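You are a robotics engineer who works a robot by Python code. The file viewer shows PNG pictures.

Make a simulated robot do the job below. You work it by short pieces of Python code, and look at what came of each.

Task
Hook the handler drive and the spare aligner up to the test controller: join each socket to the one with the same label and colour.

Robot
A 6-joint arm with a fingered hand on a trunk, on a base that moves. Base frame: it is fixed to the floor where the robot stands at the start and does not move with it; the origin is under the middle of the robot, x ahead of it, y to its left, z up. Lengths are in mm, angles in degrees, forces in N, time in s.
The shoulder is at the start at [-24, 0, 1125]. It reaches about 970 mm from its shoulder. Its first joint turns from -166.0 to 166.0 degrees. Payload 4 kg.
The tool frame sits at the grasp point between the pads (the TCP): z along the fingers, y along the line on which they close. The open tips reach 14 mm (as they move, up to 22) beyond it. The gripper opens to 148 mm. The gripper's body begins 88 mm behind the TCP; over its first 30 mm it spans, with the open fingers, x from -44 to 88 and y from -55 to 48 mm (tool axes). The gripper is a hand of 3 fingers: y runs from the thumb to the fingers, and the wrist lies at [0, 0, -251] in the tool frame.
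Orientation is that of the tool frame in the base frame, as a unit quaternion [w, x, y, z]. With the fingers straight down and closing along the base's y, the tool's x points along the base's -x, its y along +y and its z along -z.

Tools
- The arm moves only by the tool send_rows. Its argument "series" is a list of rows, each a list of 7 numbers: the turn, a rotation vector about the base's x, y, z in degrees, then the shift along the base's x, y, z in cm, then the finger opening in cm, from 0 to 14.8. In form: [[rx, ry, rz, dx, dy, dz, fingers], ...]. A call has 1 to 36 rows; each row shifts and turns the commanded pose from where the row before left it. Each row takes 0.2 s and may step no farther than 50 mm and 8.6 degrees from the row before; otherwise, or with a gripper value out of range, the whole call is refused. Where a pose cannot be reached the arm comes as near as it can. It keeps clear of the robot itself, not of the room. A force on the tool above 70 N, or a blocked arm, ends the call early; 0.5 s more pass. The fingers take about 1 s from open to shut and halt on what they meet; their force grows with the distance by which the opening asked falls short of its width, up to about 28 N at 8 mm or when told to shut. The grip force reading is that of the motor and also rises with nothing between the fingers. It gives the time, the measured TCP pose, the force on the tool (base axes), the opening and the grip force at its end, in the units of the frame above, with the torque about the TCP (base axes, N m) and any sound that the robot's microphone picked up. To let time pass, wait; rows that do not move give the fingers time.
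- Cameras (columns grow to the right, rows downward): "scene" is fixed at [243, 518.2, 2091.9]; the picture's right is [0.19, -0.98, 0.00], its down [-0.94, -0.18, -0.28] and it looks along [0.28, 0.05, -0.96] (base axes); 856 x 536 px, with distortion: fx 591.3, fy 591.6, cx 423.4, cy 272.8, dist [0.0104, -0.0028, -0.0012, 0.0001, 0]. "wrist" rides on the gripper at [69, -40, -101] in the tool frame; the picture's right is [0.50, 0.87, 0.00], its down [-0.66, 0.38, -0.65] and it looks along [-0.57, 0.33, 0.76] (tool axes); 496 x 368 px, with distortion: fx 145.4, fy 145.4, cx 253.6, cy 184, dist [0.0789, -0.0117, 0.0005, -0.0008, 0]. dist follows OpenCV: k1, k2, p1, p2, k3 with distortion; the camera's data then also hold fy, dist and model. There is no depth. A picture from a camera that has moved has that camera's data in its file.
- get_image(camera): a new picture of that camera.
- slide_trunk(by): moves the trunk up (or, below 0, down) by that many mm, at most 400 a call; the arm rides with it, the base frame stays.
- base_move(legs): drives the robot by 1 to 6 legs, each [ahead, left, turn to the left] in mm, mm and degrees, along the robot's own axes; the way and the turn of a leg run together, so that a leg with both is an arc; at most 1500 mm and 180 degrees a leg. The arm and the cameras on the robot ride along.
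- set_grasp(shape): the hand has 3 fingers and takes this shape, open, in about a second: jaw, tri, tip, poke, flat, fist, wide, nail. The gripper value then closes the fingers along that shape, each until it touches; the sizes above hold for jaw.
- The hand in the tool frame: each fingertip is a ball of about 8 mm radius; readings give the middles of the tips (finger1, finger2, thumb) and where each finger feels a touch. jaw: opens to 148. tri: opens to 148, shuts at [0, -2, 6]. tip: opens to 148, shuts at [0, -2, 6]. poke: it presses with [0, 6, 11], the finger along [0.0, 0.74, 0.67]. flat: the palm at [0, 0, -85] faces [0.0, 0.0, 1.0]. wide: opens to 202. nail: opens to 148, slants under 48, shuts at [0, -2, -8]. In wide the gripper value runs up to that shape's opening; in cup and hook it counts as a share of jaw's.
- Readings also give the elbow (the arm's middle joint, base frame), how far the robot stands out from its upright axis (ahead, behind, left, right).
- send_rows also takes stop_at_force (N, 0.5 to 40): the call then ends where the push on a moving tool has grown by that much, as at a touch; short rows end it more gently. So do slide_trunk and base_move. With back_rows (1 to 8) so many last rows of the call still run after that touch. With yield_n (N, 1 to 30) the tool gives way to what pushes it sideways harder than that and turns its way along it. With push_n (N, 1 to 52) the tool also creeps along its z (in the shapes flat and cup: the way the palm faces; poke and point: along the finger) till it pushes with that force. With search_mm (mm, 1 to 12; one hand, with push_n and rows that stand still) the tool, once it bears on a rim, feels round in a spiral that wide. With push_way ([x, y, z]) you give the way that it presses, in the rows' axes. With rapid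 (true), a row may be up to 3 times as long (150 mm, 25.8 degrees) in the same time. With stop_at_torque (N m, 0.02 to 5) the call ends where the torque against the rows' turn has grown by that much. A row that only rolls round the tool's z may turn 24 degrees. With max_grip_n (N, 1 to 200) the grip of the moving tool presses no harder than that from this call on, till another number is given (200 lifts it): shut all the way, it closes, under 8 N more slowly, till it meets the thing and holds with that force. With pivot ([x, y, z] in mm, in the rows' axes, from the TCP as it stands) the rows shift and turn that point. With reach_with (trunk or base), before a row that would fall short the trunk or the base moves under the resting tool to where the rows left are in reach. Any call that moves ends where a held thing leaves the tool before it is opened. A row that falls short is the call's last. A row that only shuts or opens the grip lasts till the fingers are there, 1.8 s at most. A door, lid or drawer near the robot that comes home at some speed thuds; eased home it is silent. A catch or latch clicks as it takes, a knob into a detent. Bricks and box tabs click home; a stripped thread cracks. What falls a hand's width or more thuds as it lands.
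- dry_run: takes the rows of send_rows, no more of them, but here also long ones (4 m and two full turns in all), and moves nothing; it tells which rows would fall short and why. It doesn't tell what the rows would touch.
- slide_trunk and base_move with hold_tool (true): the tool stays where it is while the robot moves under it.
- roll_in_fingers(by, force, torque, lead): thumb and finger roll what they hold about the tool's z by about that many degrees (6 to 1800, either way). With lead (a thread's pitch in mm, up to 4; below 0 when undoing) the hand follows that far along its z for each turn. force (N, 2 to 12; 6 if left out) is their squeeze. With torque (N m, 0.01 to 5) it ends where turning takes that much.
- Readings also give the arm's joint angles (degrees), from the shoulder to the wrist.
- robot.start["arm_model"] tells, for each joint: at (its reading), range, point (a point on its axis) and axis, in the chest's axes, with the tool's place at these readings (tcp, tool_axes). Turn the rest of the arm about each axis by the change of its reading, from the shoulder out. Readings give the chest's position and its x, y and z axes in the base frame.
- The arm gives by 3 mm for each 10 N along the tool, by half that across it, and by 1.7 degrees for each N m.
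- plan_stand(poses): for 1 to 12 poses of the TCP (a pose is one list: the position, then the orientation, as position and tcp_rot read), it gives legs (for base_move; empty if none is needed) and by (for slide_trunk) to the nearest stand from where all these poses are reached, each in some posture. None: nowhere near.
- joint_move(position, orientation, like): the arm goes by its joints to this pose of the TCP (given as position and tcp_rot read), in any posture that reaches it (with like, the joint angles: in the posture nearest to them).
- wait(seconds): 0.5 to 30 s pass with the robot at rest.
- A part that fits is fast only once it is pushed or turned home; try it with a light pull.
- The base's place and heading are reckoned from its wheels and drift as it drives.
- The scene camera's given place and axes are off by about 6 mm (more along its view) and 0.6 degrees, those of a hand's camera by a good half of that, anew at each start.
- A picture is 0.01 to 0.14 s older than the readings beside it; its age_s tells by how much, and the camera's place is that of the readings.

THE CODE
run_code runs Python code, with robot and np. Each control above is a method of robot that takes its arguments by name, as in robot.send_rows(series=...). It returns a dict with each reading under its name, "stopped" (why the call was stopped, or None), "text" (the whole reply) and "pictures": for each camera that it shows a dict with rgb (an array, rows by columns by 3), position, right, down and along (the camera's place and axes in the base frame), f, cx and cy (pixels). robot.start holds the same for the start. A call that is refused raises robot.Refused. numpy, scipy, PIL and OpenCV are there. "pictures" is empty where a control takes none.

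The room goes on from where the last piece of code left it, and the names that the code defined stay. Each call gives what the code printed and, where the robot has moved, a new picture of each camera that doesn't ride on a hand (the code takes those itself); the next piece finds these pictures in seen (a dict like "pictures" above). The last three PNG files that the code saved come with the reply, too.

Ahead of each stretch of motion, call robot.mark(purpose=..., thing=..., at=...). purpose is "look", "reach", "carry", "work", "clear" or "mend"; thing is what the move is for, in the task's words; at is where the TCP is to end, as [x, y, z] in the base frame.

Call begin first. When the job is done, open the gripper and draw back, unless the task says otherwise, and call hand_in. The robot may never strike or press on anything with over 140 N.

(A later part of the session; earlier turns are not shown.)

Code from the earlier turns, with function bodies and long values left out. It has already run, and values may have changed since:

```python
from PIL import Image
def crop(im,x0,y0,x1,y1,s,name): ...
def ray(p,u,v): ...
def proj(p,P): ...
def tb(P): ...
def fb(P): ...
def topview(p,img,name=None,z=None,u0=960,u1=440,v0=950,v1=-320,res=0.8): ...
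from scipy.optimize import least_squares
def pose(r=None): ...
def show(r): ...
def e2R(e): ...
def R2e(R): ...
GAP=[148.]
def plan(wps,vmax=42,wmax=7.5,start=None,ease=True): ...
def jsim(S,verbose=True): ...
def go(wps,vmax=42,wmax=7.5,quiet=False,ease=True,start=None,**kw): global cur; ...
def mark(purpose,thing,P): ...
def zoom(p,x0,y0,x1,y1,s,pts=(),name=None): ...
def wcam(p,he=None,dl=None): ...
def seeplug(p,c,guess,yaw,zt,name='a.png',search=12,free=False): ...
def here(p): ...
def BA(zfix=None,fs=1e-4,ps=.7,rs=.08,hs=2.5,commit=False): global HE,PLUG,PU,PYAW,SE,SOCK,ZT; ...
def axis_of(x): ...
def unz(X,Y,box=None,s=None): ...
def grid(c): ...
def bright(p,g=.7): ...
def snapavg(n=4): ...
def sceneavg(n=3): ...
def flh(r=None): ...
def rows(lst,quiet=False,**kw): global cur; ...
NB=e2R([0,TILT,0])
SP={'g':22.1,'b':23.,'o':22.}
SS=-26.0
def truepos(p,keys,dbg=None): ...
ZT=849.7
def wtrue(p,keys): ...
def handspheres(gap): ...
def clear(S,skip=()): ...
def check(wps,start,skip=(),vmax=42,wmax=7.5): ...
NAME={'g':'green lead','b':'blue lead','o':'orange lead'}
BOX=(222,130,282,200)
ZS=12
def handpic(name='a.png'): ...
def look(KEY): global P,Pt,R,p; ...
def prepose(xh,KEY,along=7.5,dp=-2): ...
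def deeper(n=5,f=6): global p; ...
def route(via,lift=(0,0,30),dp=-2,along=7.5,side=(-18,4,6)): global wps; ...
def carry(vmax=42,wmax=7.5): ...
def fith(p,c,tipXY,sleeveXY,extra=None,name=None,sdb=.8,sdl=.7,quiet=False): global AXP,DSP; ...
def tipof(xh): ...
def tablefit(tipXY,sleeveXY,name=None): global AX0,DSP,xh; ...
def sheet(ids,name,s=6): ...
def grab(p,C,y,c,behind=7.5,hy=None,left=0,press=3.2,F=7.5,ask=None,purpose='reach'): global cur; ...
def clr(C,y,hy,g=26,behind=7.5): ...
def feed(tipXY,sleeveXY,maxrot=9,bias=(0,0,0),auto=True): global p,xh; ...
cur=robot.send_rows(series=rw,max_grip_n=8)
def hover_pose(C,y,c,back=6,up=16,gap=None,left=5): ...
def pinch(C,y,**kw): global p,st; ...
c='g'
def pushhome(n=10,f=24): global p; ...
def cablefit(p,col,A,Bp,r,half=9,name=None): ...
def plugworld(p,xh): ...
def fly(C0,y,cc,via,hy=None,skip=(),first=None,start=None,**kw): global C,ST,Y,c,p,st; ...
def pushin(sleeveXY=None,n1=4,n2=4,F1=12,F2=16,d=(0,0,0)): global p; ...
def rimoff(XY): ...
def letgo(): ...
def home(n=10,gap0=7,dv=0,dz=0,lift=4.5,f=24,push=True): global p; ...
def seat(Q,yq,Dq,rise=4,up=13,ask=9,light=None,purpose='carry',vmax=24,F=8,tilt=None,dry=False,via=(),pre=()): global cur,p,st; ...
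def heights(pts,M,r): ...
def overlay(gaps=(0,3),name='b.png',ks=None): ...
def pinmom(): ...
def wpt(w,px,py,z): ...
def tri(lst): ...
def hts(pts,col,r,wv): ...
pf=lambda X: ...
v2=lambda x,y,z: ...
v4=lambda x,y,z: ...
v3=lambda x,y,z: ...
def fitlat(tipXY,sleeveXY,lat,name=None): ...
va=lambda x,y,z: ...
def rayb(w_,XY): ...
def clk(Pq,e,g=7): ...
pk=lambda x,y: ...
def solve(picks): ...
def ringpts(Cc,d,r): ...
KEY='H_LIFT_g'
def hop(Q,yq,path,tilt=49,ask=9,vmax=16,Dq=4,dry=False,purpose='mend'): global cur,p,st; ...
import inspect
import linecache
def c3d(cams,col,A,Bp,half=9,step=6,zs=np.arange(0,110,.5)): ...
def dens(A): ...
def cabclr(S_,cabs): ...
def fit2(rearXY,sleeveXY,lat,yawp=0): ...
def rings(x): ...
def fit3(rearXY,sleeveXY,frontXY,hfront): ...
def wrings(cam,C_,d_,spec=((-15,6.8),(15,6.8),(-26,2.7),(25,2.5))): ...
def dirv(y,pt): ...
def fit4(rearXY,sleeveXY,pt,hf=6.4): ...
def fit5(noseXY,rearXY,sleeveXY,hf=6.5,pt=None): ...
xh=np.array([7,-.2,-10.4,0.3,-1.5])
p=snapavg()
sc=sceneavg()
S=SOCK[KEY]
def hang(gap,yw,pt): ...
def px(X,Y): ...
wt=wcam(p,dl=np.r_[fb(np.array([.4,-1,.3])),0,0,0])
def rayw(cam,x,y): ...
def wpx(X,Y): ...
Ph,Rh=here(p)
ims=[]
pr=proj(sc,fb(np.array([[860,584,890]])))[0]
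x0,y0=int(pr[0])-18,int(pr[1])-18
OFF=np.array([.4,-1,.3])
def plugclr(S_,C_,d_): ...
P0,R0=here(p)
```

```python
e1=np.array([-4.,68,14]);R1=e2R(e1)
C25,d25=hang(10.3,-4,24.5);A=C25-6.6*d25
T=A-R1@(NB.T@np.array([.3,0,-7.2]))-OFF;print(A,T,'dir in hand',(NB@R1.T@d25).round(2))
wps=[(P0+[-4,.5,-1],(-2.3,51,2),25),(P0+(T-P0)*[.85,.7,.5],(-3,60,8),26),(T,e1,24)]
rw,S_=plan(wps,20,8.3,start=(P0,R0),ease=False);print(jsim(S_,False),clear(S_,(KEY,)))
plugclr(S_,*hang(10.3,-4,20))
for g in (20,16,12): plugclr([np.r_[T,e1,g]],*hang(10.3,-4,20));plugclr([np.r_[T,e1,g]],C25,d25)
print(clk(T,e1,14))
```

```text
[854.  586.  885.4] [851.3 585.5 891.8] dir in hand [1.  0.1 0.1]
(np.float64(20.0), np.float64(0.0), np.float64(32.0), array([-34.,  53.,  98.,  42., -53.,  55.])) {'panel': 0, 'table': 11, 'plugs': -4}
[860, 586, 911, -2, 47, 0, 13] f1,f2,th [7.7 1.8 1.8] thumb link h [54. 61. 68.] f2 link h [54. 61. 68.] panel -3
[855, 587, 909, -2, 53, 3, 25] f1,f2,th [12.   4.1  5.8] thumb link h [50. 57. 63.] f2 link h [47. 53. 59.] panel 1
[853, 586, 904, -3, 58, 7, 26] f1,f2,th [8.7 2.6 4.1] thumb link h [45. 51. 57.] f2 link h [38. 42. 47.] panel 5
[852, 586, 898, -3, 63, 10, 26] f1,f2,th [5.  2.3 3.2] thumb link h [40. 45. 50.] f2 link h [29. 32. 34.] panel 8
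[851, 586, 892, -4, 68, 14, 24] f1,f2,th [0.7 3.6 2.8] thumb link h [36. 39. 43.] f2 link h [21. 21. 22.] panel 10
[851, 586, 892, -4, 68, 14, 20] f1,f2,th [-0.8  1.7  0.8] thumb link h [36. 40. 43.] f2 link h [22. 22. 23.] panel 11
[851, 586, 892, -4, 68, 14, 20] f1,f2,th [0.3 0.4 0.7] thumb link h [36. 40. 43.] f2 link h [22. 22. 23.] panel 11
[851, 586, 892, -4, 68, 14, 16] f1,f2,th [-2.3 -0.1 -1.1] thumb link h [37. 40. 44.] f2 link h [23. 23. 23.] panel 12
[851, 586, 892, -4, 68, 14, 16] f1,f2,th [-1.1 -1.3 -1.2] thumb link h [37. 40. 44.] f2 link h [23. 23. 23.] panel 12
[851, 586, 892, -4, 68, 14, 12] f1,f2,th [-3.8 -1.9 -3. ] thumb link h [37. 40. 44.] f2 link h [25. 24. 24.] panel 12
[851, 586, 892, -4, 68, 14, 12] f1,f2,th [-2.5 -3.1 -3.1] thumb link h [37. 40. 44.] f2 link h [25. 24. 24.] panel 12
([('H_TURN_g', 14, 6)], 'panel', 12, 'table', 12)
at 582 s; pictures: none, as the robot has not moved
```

```python
wps=[(P0+[-4,.3,-.5],(-2.3,51,2),26),(P0+(T-P0)*[.85,.7,.5],(-3,60,8),27),(T,e1,23)]
rw,S_=plan(wps,20,8.4,start=(P0,R0),ease=False);print(len(rw))
mark('mend',NAME[c],T)
cur=robot.send_rows(series=rw+[[0,0,0,0,0,0,1.1],[0,0,0,0,0,0,1.1]],max_grip_n=5);GAP[0]=11;st=(T,R1);show(cur);flh();p=handpic()
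crop(bright(p,.7)['rgb'],100,0,400,300,3,'w.png')
```

```text
4
t 585.3 P [852.3 586.  891. ] F [-0.9 -0.1  0.9] T [0.03, 0.03, 0.06] gap 11.0 gf 0.0 stop None 
  tips [[8.8, 4.9, 4.0], [-7.9, 5.6, 6.0], [-0.1, -10.6, 5.3]] q [-34.3, 52.8, 0.0, 97.8, 41.8, -52.6, 55.3] {'mean force': [-0.2, -0.25, 0.92], "joints allow a turn about the tool's z of": [110.0, -220.0]}
tips flh [array([9.3, 0.2, 5.6]), array([ 2.4, -8.8, -6.8]), array([ 1. ,  9.1, -7.5])] touch []
at 585 s; pictures: scene, a.png, w.png
```

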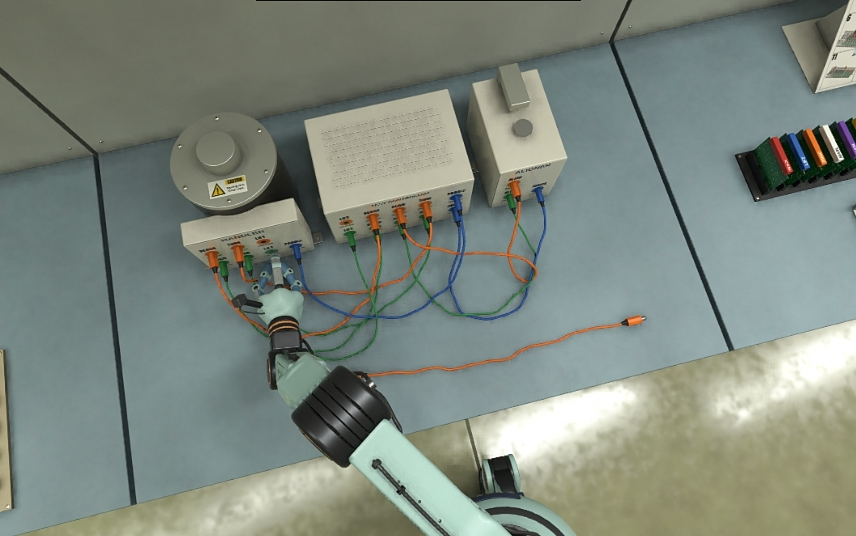

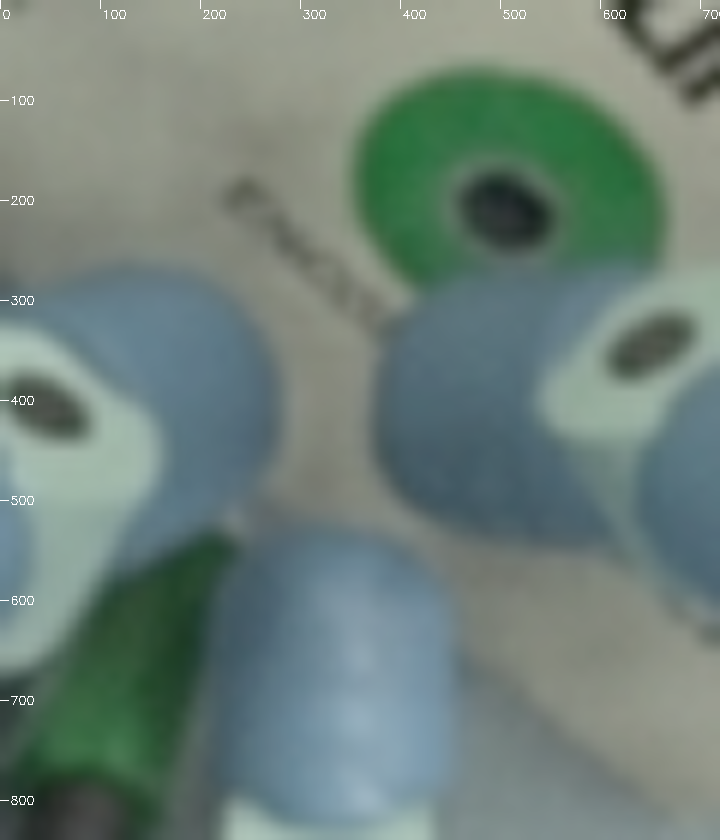

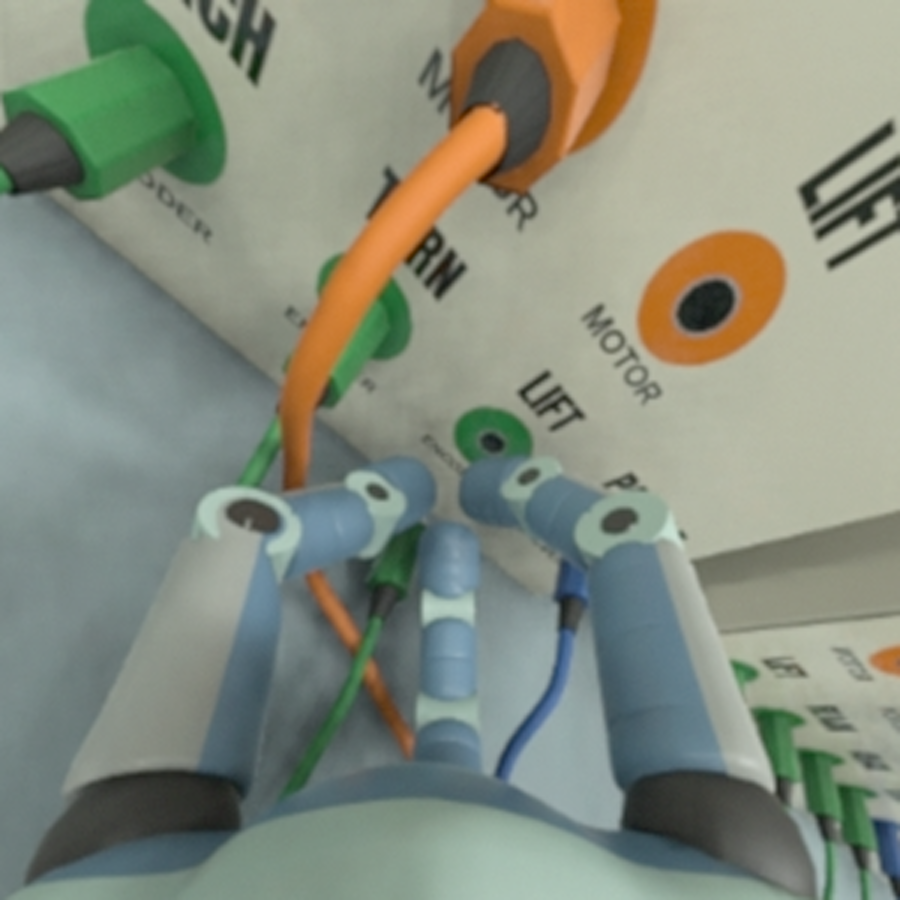

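```python
p=snapavg();tp=truepos(p,['H_LIFT_g','H_LIFT_o']);print(tp)
wc=wtrue(p,['H_LIFT_g','H_LIFT_o'])
Image.fromarray(grid(zoom(bright(p,.55),200,160,260,230,12))).save('a.png')
sc=sceneavg();topview(sc,sc['rgb'],'t.png',z=ZT+8,u0=920,u1=700,v0=680,v1=480,res=.25)
```

```text
(array([851.7, 583.6, 891.1]), array([ 0.1, -2.4, -0.1]), ['H_LIFT_g', 'H_LIFT_o'], array([ 0.5,  0.4, -0.2, -0.1]))
at 585 s; pictures: a.png, t.png
```

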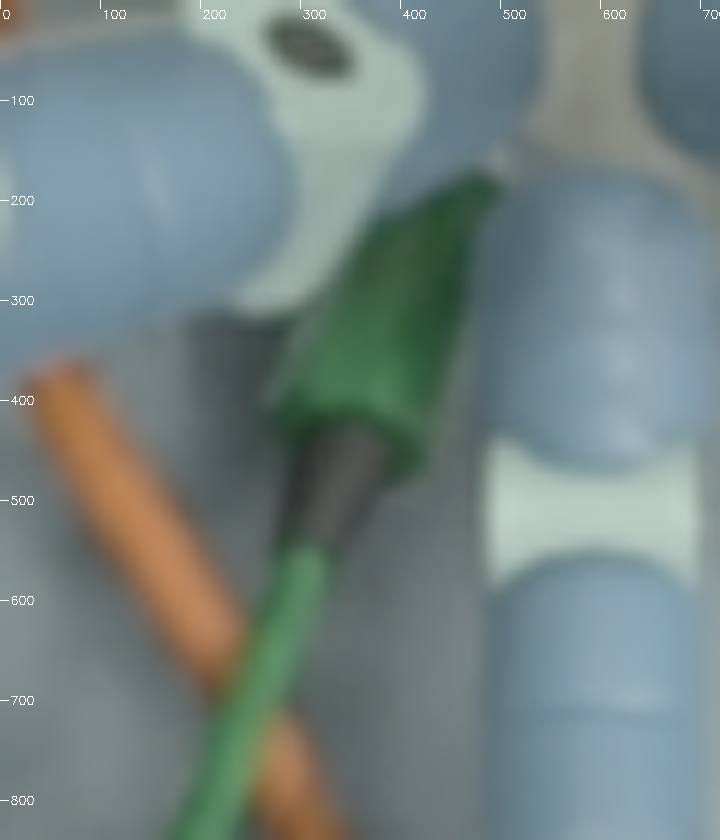

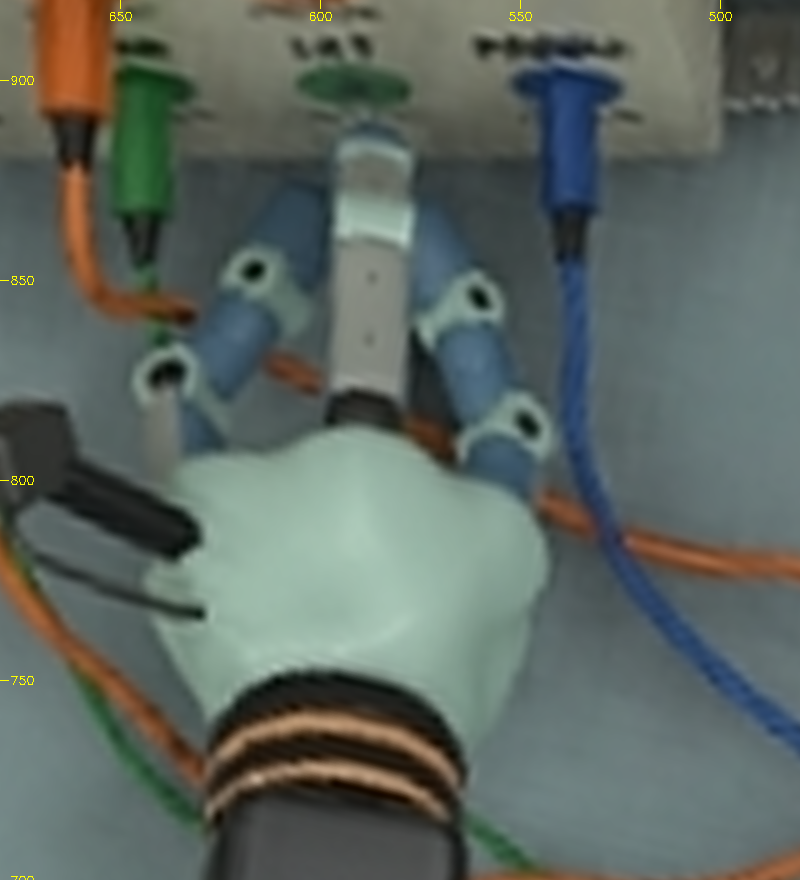

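```python
def px2(X,Y): return np.array([200+(X+.5)/12-.5,160+(Y+.5)/12-.5])
def fit6(front,rear,sleeve,pt,hf=6.5):
    def f(x):
        C=x[:3];d=dirv(x[3],pt)
        return np.r_[(proj(wc,fb(C+15*d))[0]-front)/1.,(proj(wc,fb(C-15*d))[0]-rear)/.5,(proj(wc,fb(C+d*SS))[0]-sleeve)/.4,((C+15*d)[2]-ZT-hf)/.3]
    s=least_squares(f,np.array([855,588,ZT+8,0.]));print(pt,(s.x-[0,0,ZT,0]).round(1),s.fun.round(1));return s.x[:3],dirv(s.x[3],pt)
ims=[]
for pt in (0,-7,-14):
    C_,d_=fit6(px2(440,205),px2(348,440),px2(308,550),pt)
    ims.append(zoom(bright(p,.55),212,165,250,215,12,wrings(wc,C_,d_)))
Image.fromarray(np.hstack(ims)).save('b.png')
for nm,XY in dict(cross=(250,700),or0=(55,385),or1=(310,830)).items():
    o,d=rayw(wc,*px2(*XY));print(nm,[np.r_[(o+d*(ZT+h-o[2])/d[2])[:2],h].round().astype(int).tolist() for h in (2,6,10,15,20,30)])
print(c3d([sc,wc],'o',(826,608),(812,572),zs=np.arange(0,50,.5),half=10,step=4))
```

```text
0 [854.  578.6   6.4   1.9] [ 1.5 -2.5  0.4  0.1 -0.7  0.7 -0.2]
-7 [851.8 579.6   8.3  -0.7] [ 0.7 -1.2  0.3  0.2 -0.3  0.2 -0.1]
-14 [849.4 580.8  10.1  -3. ] [-0.5  0.4 -0.1  0.5  0.2 -0.5  0.1]
cross [[817, 575, 2], [815, 577, 6], [814, 579, 10], [812, 581, 15], [811, 583, 20], [807, 588, 30]]
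or0 [[831, 601, 2], [829, 602, 6], [827, 603, 10], [825, 605, 15], [823, 606, 20], [818, 608, 30]]
or1 [[810, 565, 2], [809, 567, 6], [808, 569, 10], [806, 572, 15], [805, 575, 20], [802, 580, 30]]
[[823.3 604.8  18.4   0.6]
 [820.4 601.6  21.2   0.5]
 [816.4 598.9  27.3   0.3]
 [812.7 596.   32.1   0.1]
 [818.9 580.7   0.5   0.1]
 [817.2 577.1   0.2   0.2]
 [810.9 575.3  13.    0.4]]
at 585 s; pictures: b.png
```

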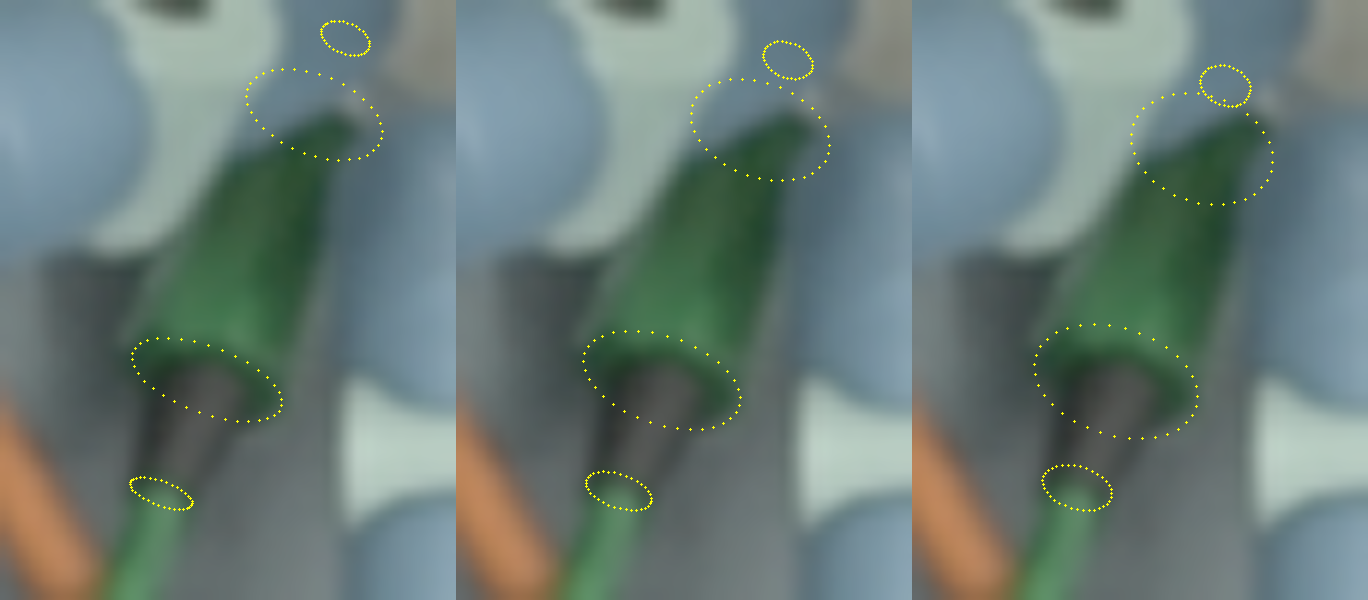

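```python
GT=42;C0=np.array([852.,581.3,856.5]);P0,R0=here(p);GAP[0]=11
Ph,eh,gh=hover_pose(C0,-1,'g',back=1.5,up=10,left=1.5,gap=23)
wps=[(P0+[-5,0,2],(-3,58,10),20),(Ph+[-1,0,7],(-1.5,46,5.5),23),(Ph,eh,gh,.7)];print(Ph);check(wps,(P0,R0),skip=(KEY,),vmax=14,wmax=7.5)
print(clk(Ph,eh,23),clk(Ph+[3,-1,-12],eh,18))
mark('mend',NAME[c],Ph);go(wps,14,7.5,start=(P0,R0))
p=snapavg();Image.fromarray(grid(zoom(bright(p,.5),*BOX,ZS))).save('a.png');crop(bright(p,.7)['rgb'],100,0,400,300,3,'w.png')
C,Y=seeplug(p,c,C0,-1,ZT,name='b.png',search=3)
```

```text
[845.3 582.1 879.6]
6 rows; joint step,err,min q5,q 14.0 0.0 21.0 [-31.  46.  91.  81. -21.   4.] {'panel': 6, 'table': 9, 'plugs': 1}
([], 'panel', 6, 'table', 9) ([], 'panel', 5, 'table', -2)
t 587.1 P [846.8 582.1 880.7] F [-0.7 -0.5 -0.3] T [0.05, 0.01, 0.04] gap 22.2 gf 0.1 stop None 
  tips [[16.2, 9.7, 6.2], [-16.8, 10.4, 6.4], [-0.1, -20.5, 6.6]] q [-30.8, 46.2, 0.0, 91.1, 80.1, -21.1, 5.4] {"joints allow a turn about the tool's z of": [170.0, -180.0]}
plug [850.5 580.5 856.2] 1.0 [] 0.048
at 587 s; pictures: scene, a.png, w.png, b.png
```

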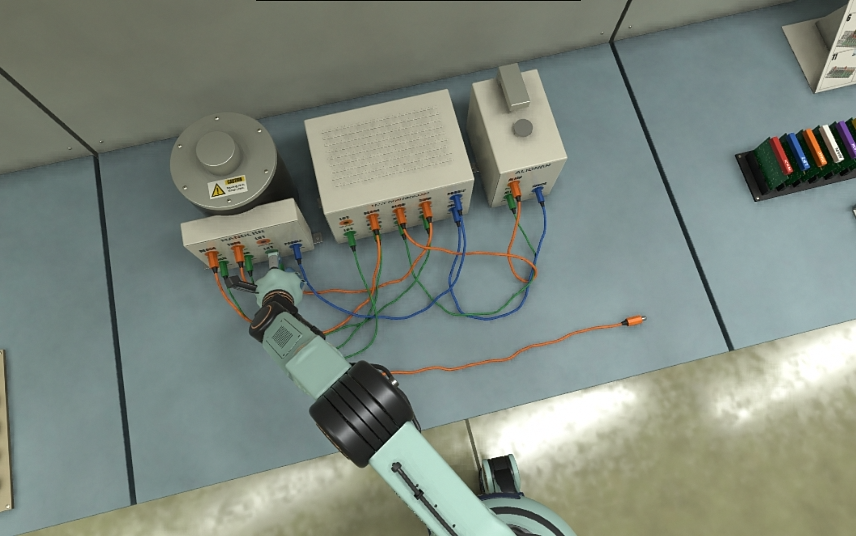

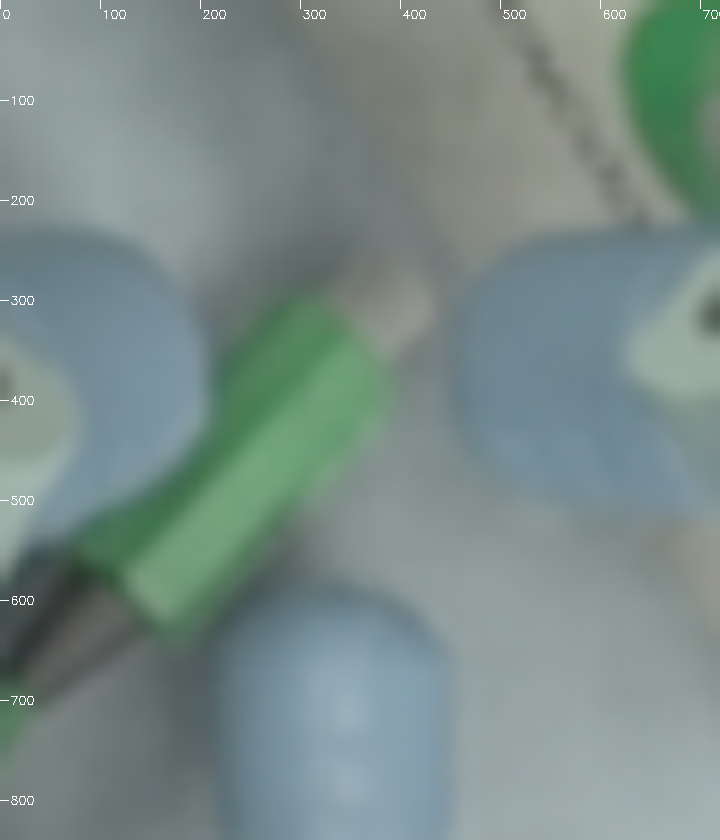

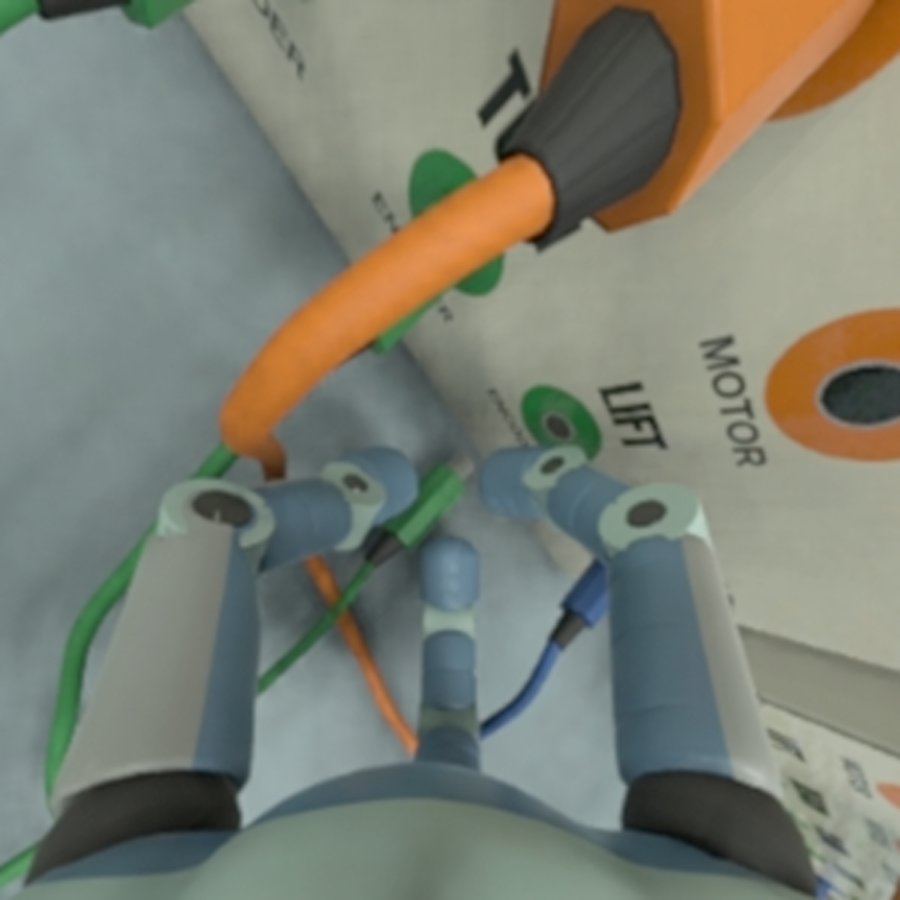

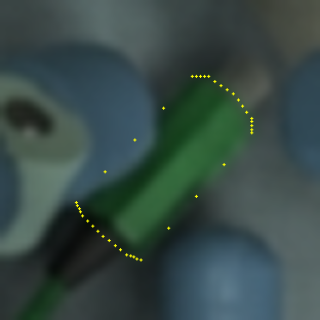

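```python
wc=wcam(p)
def fit5(noseXY,rearXY,sleeveXY,g0,hf=6.5,pt=None):
    n_=unz(*noseXY);a=unz(*rearXY);b=unz(*sleeveXY)
    def f(x):
        C=x[:3];d=dirv(x[3],x[4])
        return np.r_[(proj(wc,fb(C+x[5]*d))[0]-n_)/.4,(proj(wc,fb(C-15*d))[0]-a)/.6,(proj(wc,fb(C+d*SS))[0]-b)/.4,((C+15*d)[2]-ZT-hf)/.3,(x[5]-23.3)/.6,0 if pt is None else (x[4]-pt)*5]
    s=least_squares(f,np.r_[g0,ZT+8,0,-4,23.3]);print((s.x-[0,0,ZT,0,0,0]).round(1),s.fun.round(1));return s.x[:3],dirv(s.x[3],s.x[4])
fit5((402,298),(122,590),(15,695),(850,580));fit5((402,298),(122,590),(15,695),(850,580),pt=-2)
GAP[0]=22
pinch(np.array([850.3,580.7,856.5]),0,hy=0,ask=14,press=3.4,F=4.5,behind=6.0,purpose='mend')
```

```text
[850.  580.1   6.6  -1.4  -0.1  23.4] [-0.1  0.1 -1.5  1.   1.  -0.8  0.1  0.2  0. ]
[849.9 580.3   7.1  -2.1  -2.   23.6] [-0.3  0.2 -1.4  1.   1.1 -0.9  0.2  0.5  0. ]
t 588.6 P [844.3 582.1 867.6] F [-0.7 -0.3  4.5] T [0.05, 0.08, -0.01] gap 18.1 gf 4.0 stop None 
  tips [[9.7, 6.1, 2.8], [-11.1, 9.3, 4.9], [0.1, -14.0, 5.9]] q [-30.3, 47.4, 0.0, 91.5, 74.0, -20.3, 10.3] {'touch': [None, [-11.2, 5.6, 6.2], [-3.7, -11.5, 8.8]], "joints allow a turn about the tool's z of": [160.0, -180.0]}
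tips flh [array([ 9.1, -0.4,  7.5]), array([  0.9, -13.6,  -6.9]), array([ 0.6, 12.2, -9.1])] touch [None, array([  0.8, -10.4,  -9.2]), array([  1.6,   8.1, -12.4])]
at 589 s; pictures: scene, a.png
```

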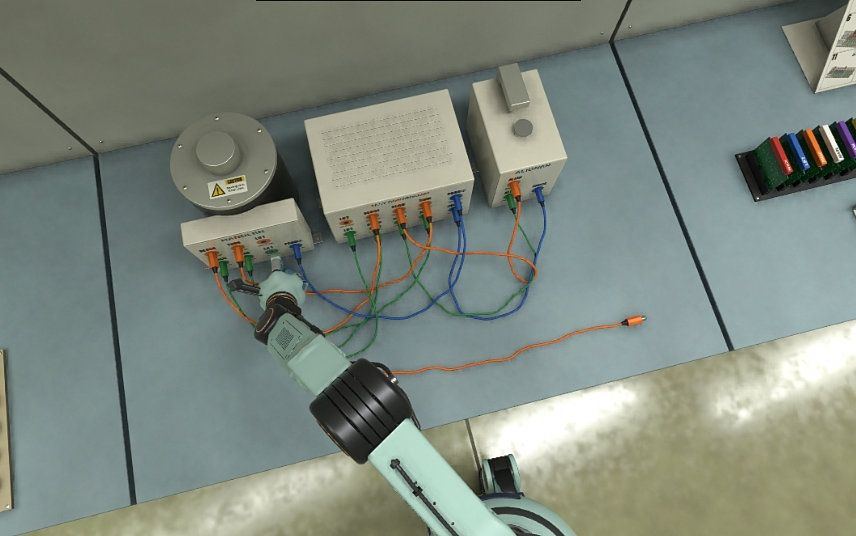

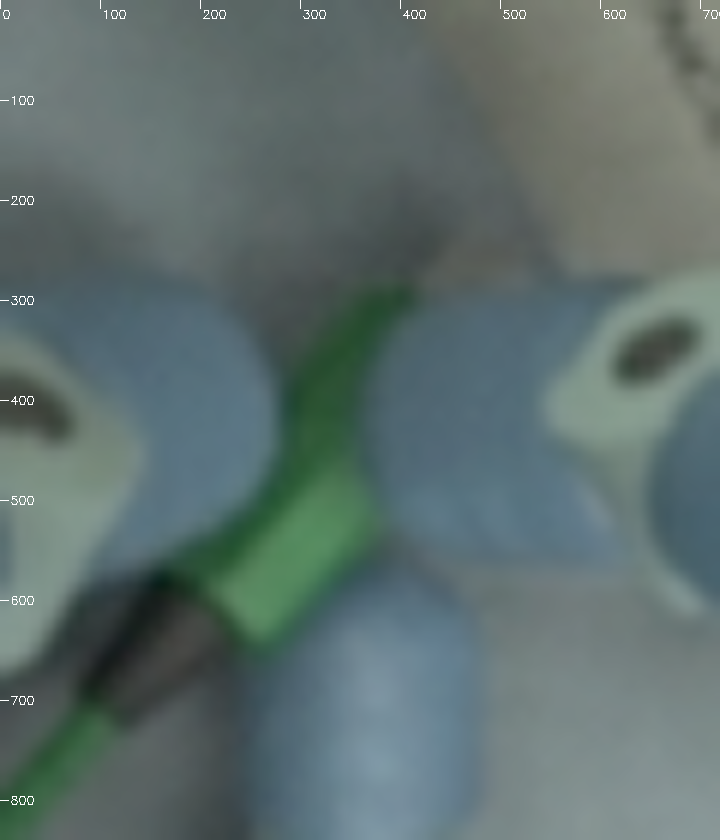

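```python
print(tablefit((483,278),(103,712),name='b.png'),SP)
SB=SOCK['H_PADDLE_b'];eb=np.array([-xh[3],53.5,1.]);Rb=e2R(eb)
def overblue(x,clearance):
    C_,d_=axis_of(x);Aq=C_+d_*(4.7-x[0])
    return np.array([SB[0]-30,SB[1],SB[2]+6.2+6.6+clearance])-Rb@Aq
Tb=overblue(xh,2.5);print(SB,Tb,'nose u',(Tb+Rb@tipof(xh)[0])[0])
g=13;GAP[0]=g
wps=[(st[0]+[-1,1.5,12],(0,43,4.5),g,.6),(np.array([841.,585,905]),(0,48,3),g),(np.array([843.,573,927]),(0,51,2),g),(Tb+[-1,10,7],eb,g),(Tb,eb,g,.5)]
check(wps,st,skip=(KEY,),vmax=22);rw,S_=plan(wps,22,7,start=st)
for s in S_: print(s.round().astype(int).tolist(),clk(s[:3],s[3:6],16))
```

```text
centre [  7.   -1.2 -10. ] yaw,pitch [ 2.3 10.6] dSP 0.3 nose [29.4 -0.3 -5.8] axis at pinch [ -1.5 -11.2] from rear 8.3 res [-0.1  0.   0.  -0.1 -0.5 -0.4  0.2  0.8  0.3  0.2 -0. ]
[  7.   -1.2 -10.7   2.3  10.6] {'g': np.float64(22.845892834570144), 'b': np.float64(27.70093533839985), 'o': np.float64(22.750489732250553)}
[883.  532.4 898.6] [848.2 533.7 925. ] nose u 879.8029330166054
7 rows; joint step,err,min q5,q 4.0 0.0 21.0 [-30.  41. 101.  57. -33.  25.] {'panel': 10, 'table': -1, 'plugs': 3}
[846, 580, 865, 0, 42, 5, 13] ([], 'panel', 8, 'table', -5)
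[845, 581, 871, 0, 42, 5, 13] ([], 'panel', 9, 'table', 2)
[843, 583, 889, 0, 45, 4, 13] ([], 'panel', 12, 'table', 19)
[841, 584, 911, 0, 49, 3, 13] ([('H_TURN_g', 13, 13)], 'panel', 16, 'table', 42)
[843, 572, 928, 0, 51, 2, 13] ([('H_PADDLE_b', 7, 10)], 'panel', 15, 'table', 59)
[847, 549, 932, -2, 53, 1, 13] ([('H_PADDLE_b', 6, 8)], 'panel', 13, 'table', 63)
[848, 536, 929, -2, 54, 1, 13] ([('H_PADDLE_b', 6, 7)], 'panel', 11, 'table', 60)
[848, 534, 925, -2, 54, 1, 13] ([('H_PADDLE_b', 6, 5)], 'panel', 11, 'table', 56)
at 589 s; pictures: b.png
```

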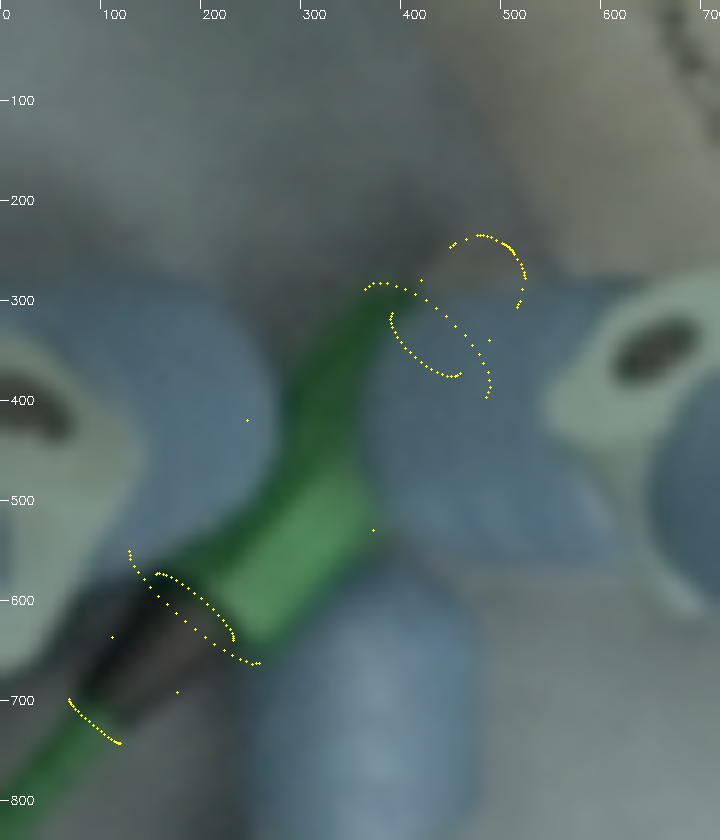

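```python
eb=np.array([-2,51.5,1.]);Rb=e2R(eb);xb=xh.copy();xb[1]=-.8
Tt=overblue(xb,2.5);Tb=Tt-[.6,-1.4,0]
wps=[(st[0]+[-1,1.5,12],(0,43,4.5),g,.6),(np.array([841.,585,905]),(0,47,3),g),(np.array([843.,573,927]),(0,50,2),g),(Tb+[-1,10,7],eb,g),(Tb,eb,g,.5)]
mark('mend',NAME[c],Tb-[0,0,8]);go(wps,22,7,start=st,max_grip_n=3.8)
if not cur['stopped'] and cur.get('touch'):
    p=handpic('b.png');tp=truepos(p,['H_LIFT_g','H_LIFT_o']);print(tp);cor=np.clip(Tt-tp[0],-3,3);print(cor)
    rows([(cor*[1,1,0]+[0,0,-1.5],g),([0,0,-2.2+cor[2]/2],g),([0,0,-2.2+cor[2]/2],g),([0,0,-2],g),([0,0,0],g)],max_grip_n=3.4)
p=handpic()
```

```text
t 590.4 P [846.4 536.6 924.7] F [-0.   0.1 -0.5] T [0.03, -0.01, 0.01] gap 17.2 gf 2.7 stop None 
  tips [[11.0, 5.6, 3.6], [-13.1, 9.4, 4.5], [0.1, -14.0, 5.9]] q [-29.4, 40.5, 0.0, 100.5, 59.9, -29.9, 22.1] {'touch': [None, [-10.0, 2.5, 4.8], [-3.1, -9.0, 5.0]], "joints allow a turn about the tool's z of": [150.0, -190.0]}
(array([847.5, 534.7, 924.1]), array([ 0.4, -1. , -0.4]), ['H_LIFT_g', 'H_LIFT_o'], array([ 0.4,  0.6, -0.3, -0.3]))
[ 1.1 -1.4  1. ]
t 591.5 P [847.  533.6 918.8] F [0.2 2.  4.7] T [0.0, -0.01, -0.01] gap 17.4 gf 3.1 stop None 
  tips [[10.7, 6.9, 4.9], [-11.6, 9.3, 4.4], [0.1, -14.0, 5.9]] q [-29.1, 41.0, 0.0, 100.6, 58.4, -30.2, 23.6] {'touch': [[9.0, 7.9, 14.5], [-9.9, 4.5, 5.2], [-3.1, -9.3, 5.7]], "joints allow a turn about the tool's z of": [150.0, -190.0]}
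tips flh [array([11.6, -0.6,  7.2]), array([  0.3, -13.9,  -7. ]), array([ 0.6, 12.2, -9.1])] touch [array([18.6, -2.3,  0.7]), array([ 0.3, -8.8, -8.2]), array([ 0.1,  6.5, -9.3])]
at 592 s; pictures: scene, b.png, a.png
```

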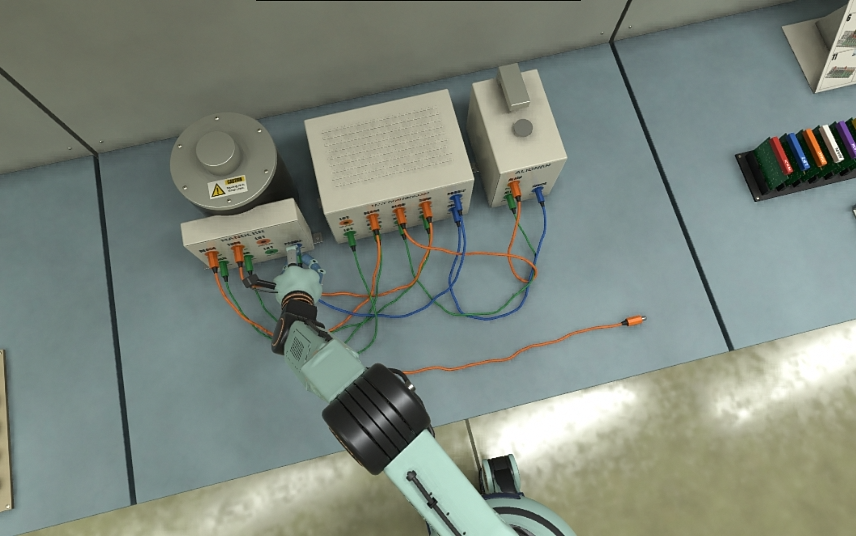

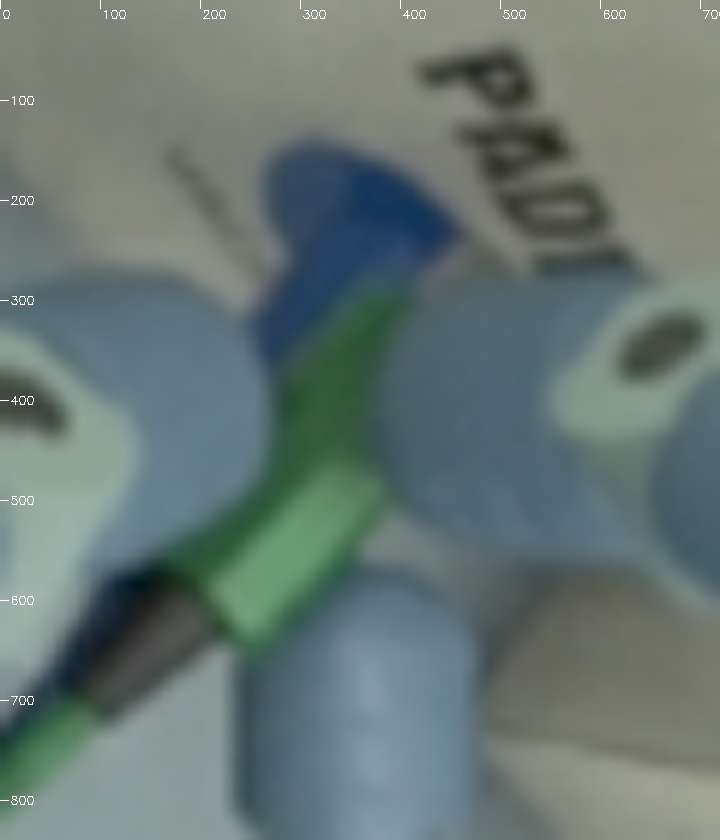

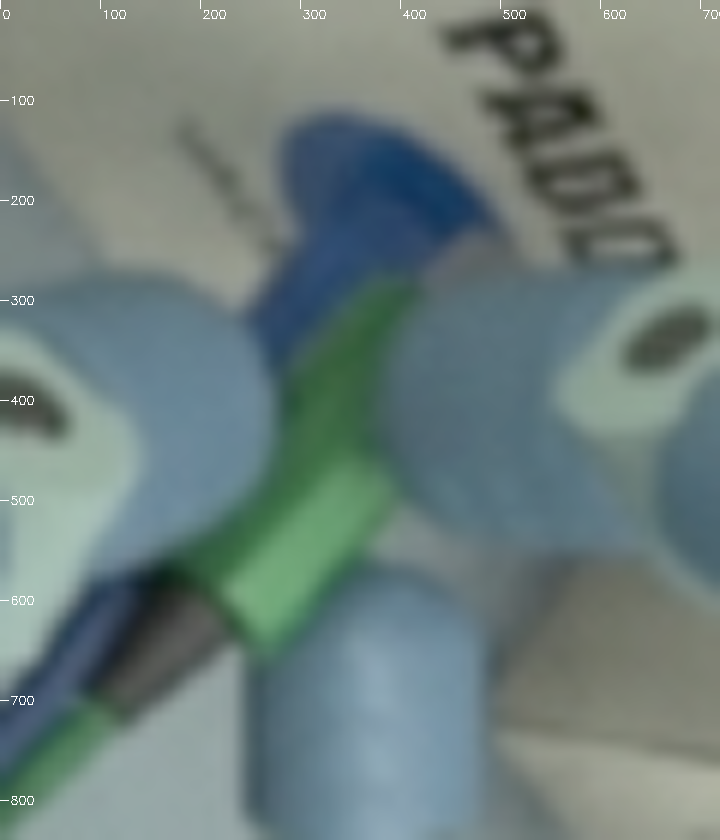

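```python
rows([([0,.3,0],g),([0,0,-.8],g),([0,0,-.7],g),([0,0,0],g)],max_grip_n=1.2)
p=handpic()
```

```text
t 592.8 P [848.8 535.1 916.9] F [-0.6  0.3  2.6] T [0.02, -0.03, 0.01] gap 17.2 gf 0.8 stop None 
  tips [[12.3, 8.1, 3.9], [-14.4, 8.6, 4.8], [0.0, -14.5, 6.7]] q [-29.1, 41.3, 0.0, 100.3, 58.6, -30.2, 23.4] {'touch': [[10.8, 9.4, 13.8], [-10.0, 2.8, 4.8], [-2.5, -9.7, 4.8]], "joints allow a turn about the tool's z of": [150.0, -190.0]}
tips flh [array([12. , -0.9,  9.4]), array([ -1.1, -14.6,  -9.4]), array([ 1. , 12.6, -9.8])] touch [array([19.5, -2.7,  2.9]), array([-0.5, -7.4, -8.7]), array([-0.4,  7.2, -8.5])]
at 593 s; pictures: scene, a.png
```

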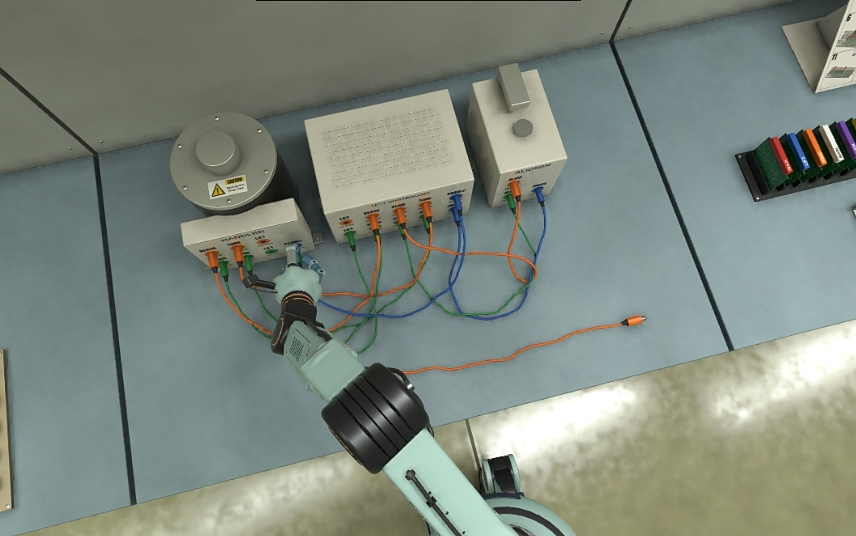

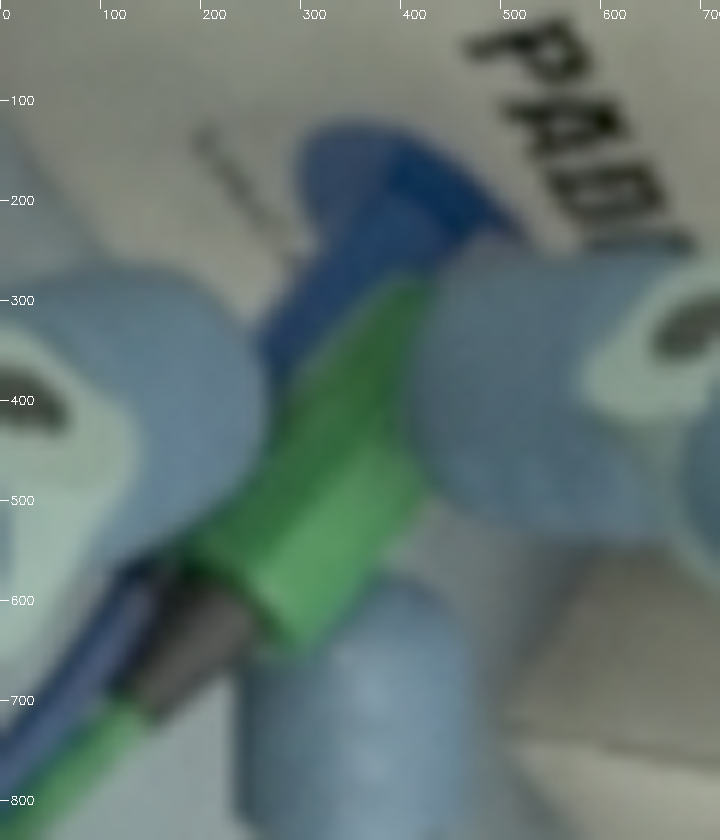

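```python
fitlat((500,263),(135,710),-.8)
Ph,Rh=here(p);tp=truepos(p,['H_LIFT_g','H_LIFT_o']);print(tp)
Aq=np.array([SB[0]-30,SB[1],SB[2]+12.8]);print('support point in hand',NB@Rh.T@(Aq-tp[0]))
```

```text
-8 axis at pinch [-0.9 -7.9] from rear 7.8 yaw,pitch [2.  6.8] dSP 0.4 centre height 59.9 world pitch 5.2
-10 axis at pinch [-1.6 -9.5] from rear 7.2 yaw,pitch [2.6 8.1] dSP 0.6 centre height 58.6 world pitch 6.5
-12 axis at pinch [ -2.3 -11.1] from rear 6.6 yaw,pitch [3.1 9.3] dSP 0.7 centre height 57.2 world pitch 7.7
(array([848.3, 533. , 917.1]), array([-1.1, -0.4,  0.2]), ['H_LIFT_g', 'H_LIFT_o'], array([ 0.3,  0.7, -0.2, -0.4]))
support point in hand [ 4.9 -0.6 -5.5]
at 593 s; pictures: none, as the robot has not moved
```

```python
mark('carry',NAME[c],SOCK[KEY]+[-39,4,15])
rows([([0,0,0],9.5),([0,0,0],9.5),([0,0,2.5],9.5)],max_grip_n=7.5,quiet=True)
st=(np.array([848.6,534.2,918.6]),e2R(eb));st=pose()
xh=np.array([7.5,-.5,-8.2,1.5,-2.]);DSP=.3;GAP[0]=9.5
route([(843,560,938,-1.5,54)],lift=(-2,2,10),dp=0,side=(-1,-7,16),along=9.5)
go(wps,22,7,start=st,max_grip_n=7.5);flh();look(KEY)
```

```text
[844.1 589.1 913.1] [-1.5 55.   0. ]
4 rows; joint step,err,min q5,q 4.0 0.0 30.0 [-35.  46.  95.  64. -36.  21.] {'panel': 13, 'table': 46, 'plugs': 1}
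t 595.2 P [843.  588.1 913.1] F [-0.6 -0.4  1.2] T [0.03, 0.02, -0.04] gap 14.7 gf 4.7 stop None 
  tips [[8.7, 4.4, 2.5], [-11.7, 9.0, 5.2], [0.0, -13.8, 4.9]] q [-35.0, 45.6, 0.0, 95.3, 64.3, -36.4, 20.4] {'touch': [[2.4, 2.5, 8.2], [-7.7, 4.3, 4.9], [-3.1, -9.4, 4.6]], "joints allow a turn about the tool's z of": [150.0, -190.0]}
tips flh [array([7.9, 0.5, 6.3]), array([  0.8, -13.6,  -7.6]), array([-0.2, 12. , -8.5])] touch [array([ 8.6, -1. , -2.3]), array([ 1.2, -7.6, -6.6]), array([-0.8,  6.6, -8.7])]
true [844.5 586.  912.9] [ 0.5 -1.5  0.1] ['H_LIFT_g', 'H_LIFT_o'] [ 0.4  0.5 -0.1 -0.2]
at 595 s; pictures: scene, a.png
```

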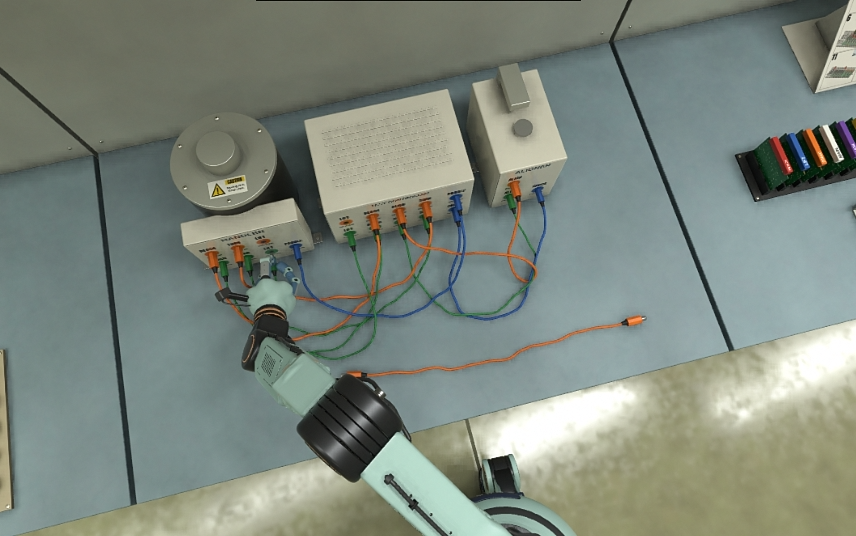

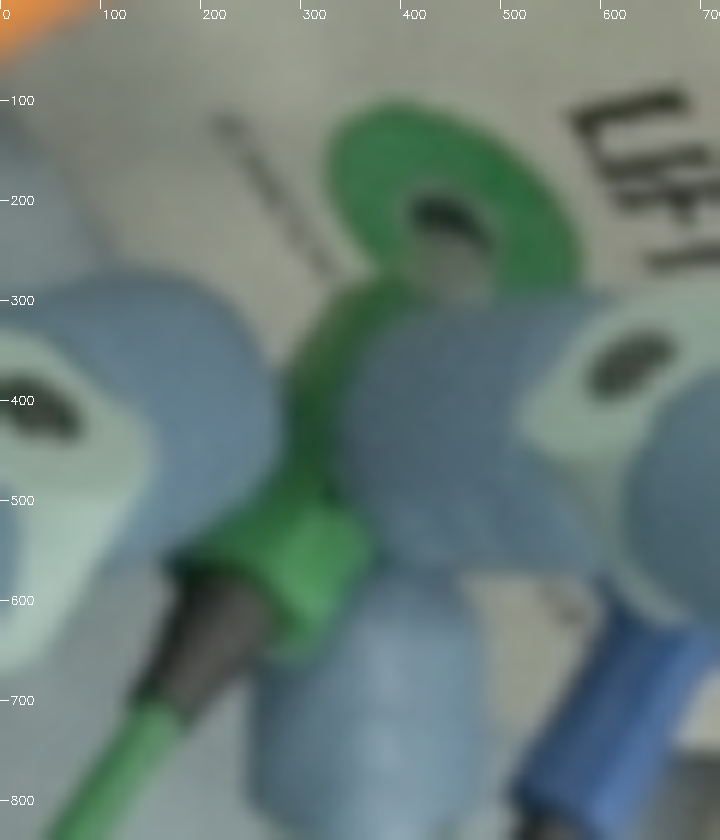

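```python
AX0=np.array([-.8,-7.9]);GAP[0]=9.5
feed((447,272),(162,712),bias=(0,0,.8),auto=False)
```

```text
centre [ 7.6 -0.6 -8.6] yaw,pitch [ 1.3 -4.7] dSP -0.0 nose [ 30.4  -0.1 -10.4] axis at pinch [-0.7 -7.9] from rear 7.7 res [ 0.   0.   0.   0.   0.1 -0.1  0.1 -0.3 -0. ]
tip-S [-5.6  0.7  3.7] dir [1.0, -0.01, -0.05] move [ 3.9  0.5 -1.8] [ 0. -0.  0.]
t 596.2 P [851.2 587.6 908.4] F [-1.3  0.1  1. ] T [0.03, 0.05, 0.0] gap 14.7 gf 5.5 stop None 
  tips [[8.7, 4.4, 2.5], [-11.7, 9.0, 5.2], [0.0, -13.8, 4.9]] q [-34.5, 46.6, 0.0, 93.9, 64.2, -35.9, 20.1] {'touch': [[4.1, 4.7, 10.5], [-8.1, 4.4, 5.0], [-3.4, -9.2, 4.5]], "joints allow a turn about the tool's z of": [150.0, -190.0]}
tips flh [array([7.9, 0.5, 6.3]), array([  0.8, -13.6,  -7.6]), array([-0.2, 12. , -8.5])] touch [array([11.9, -2. , -1.6]), array([ 1.1, -7.9, -6.9]), array([-0.9,  6.3, -8.7])]
at 596 s; pictures: scene, a.png
```

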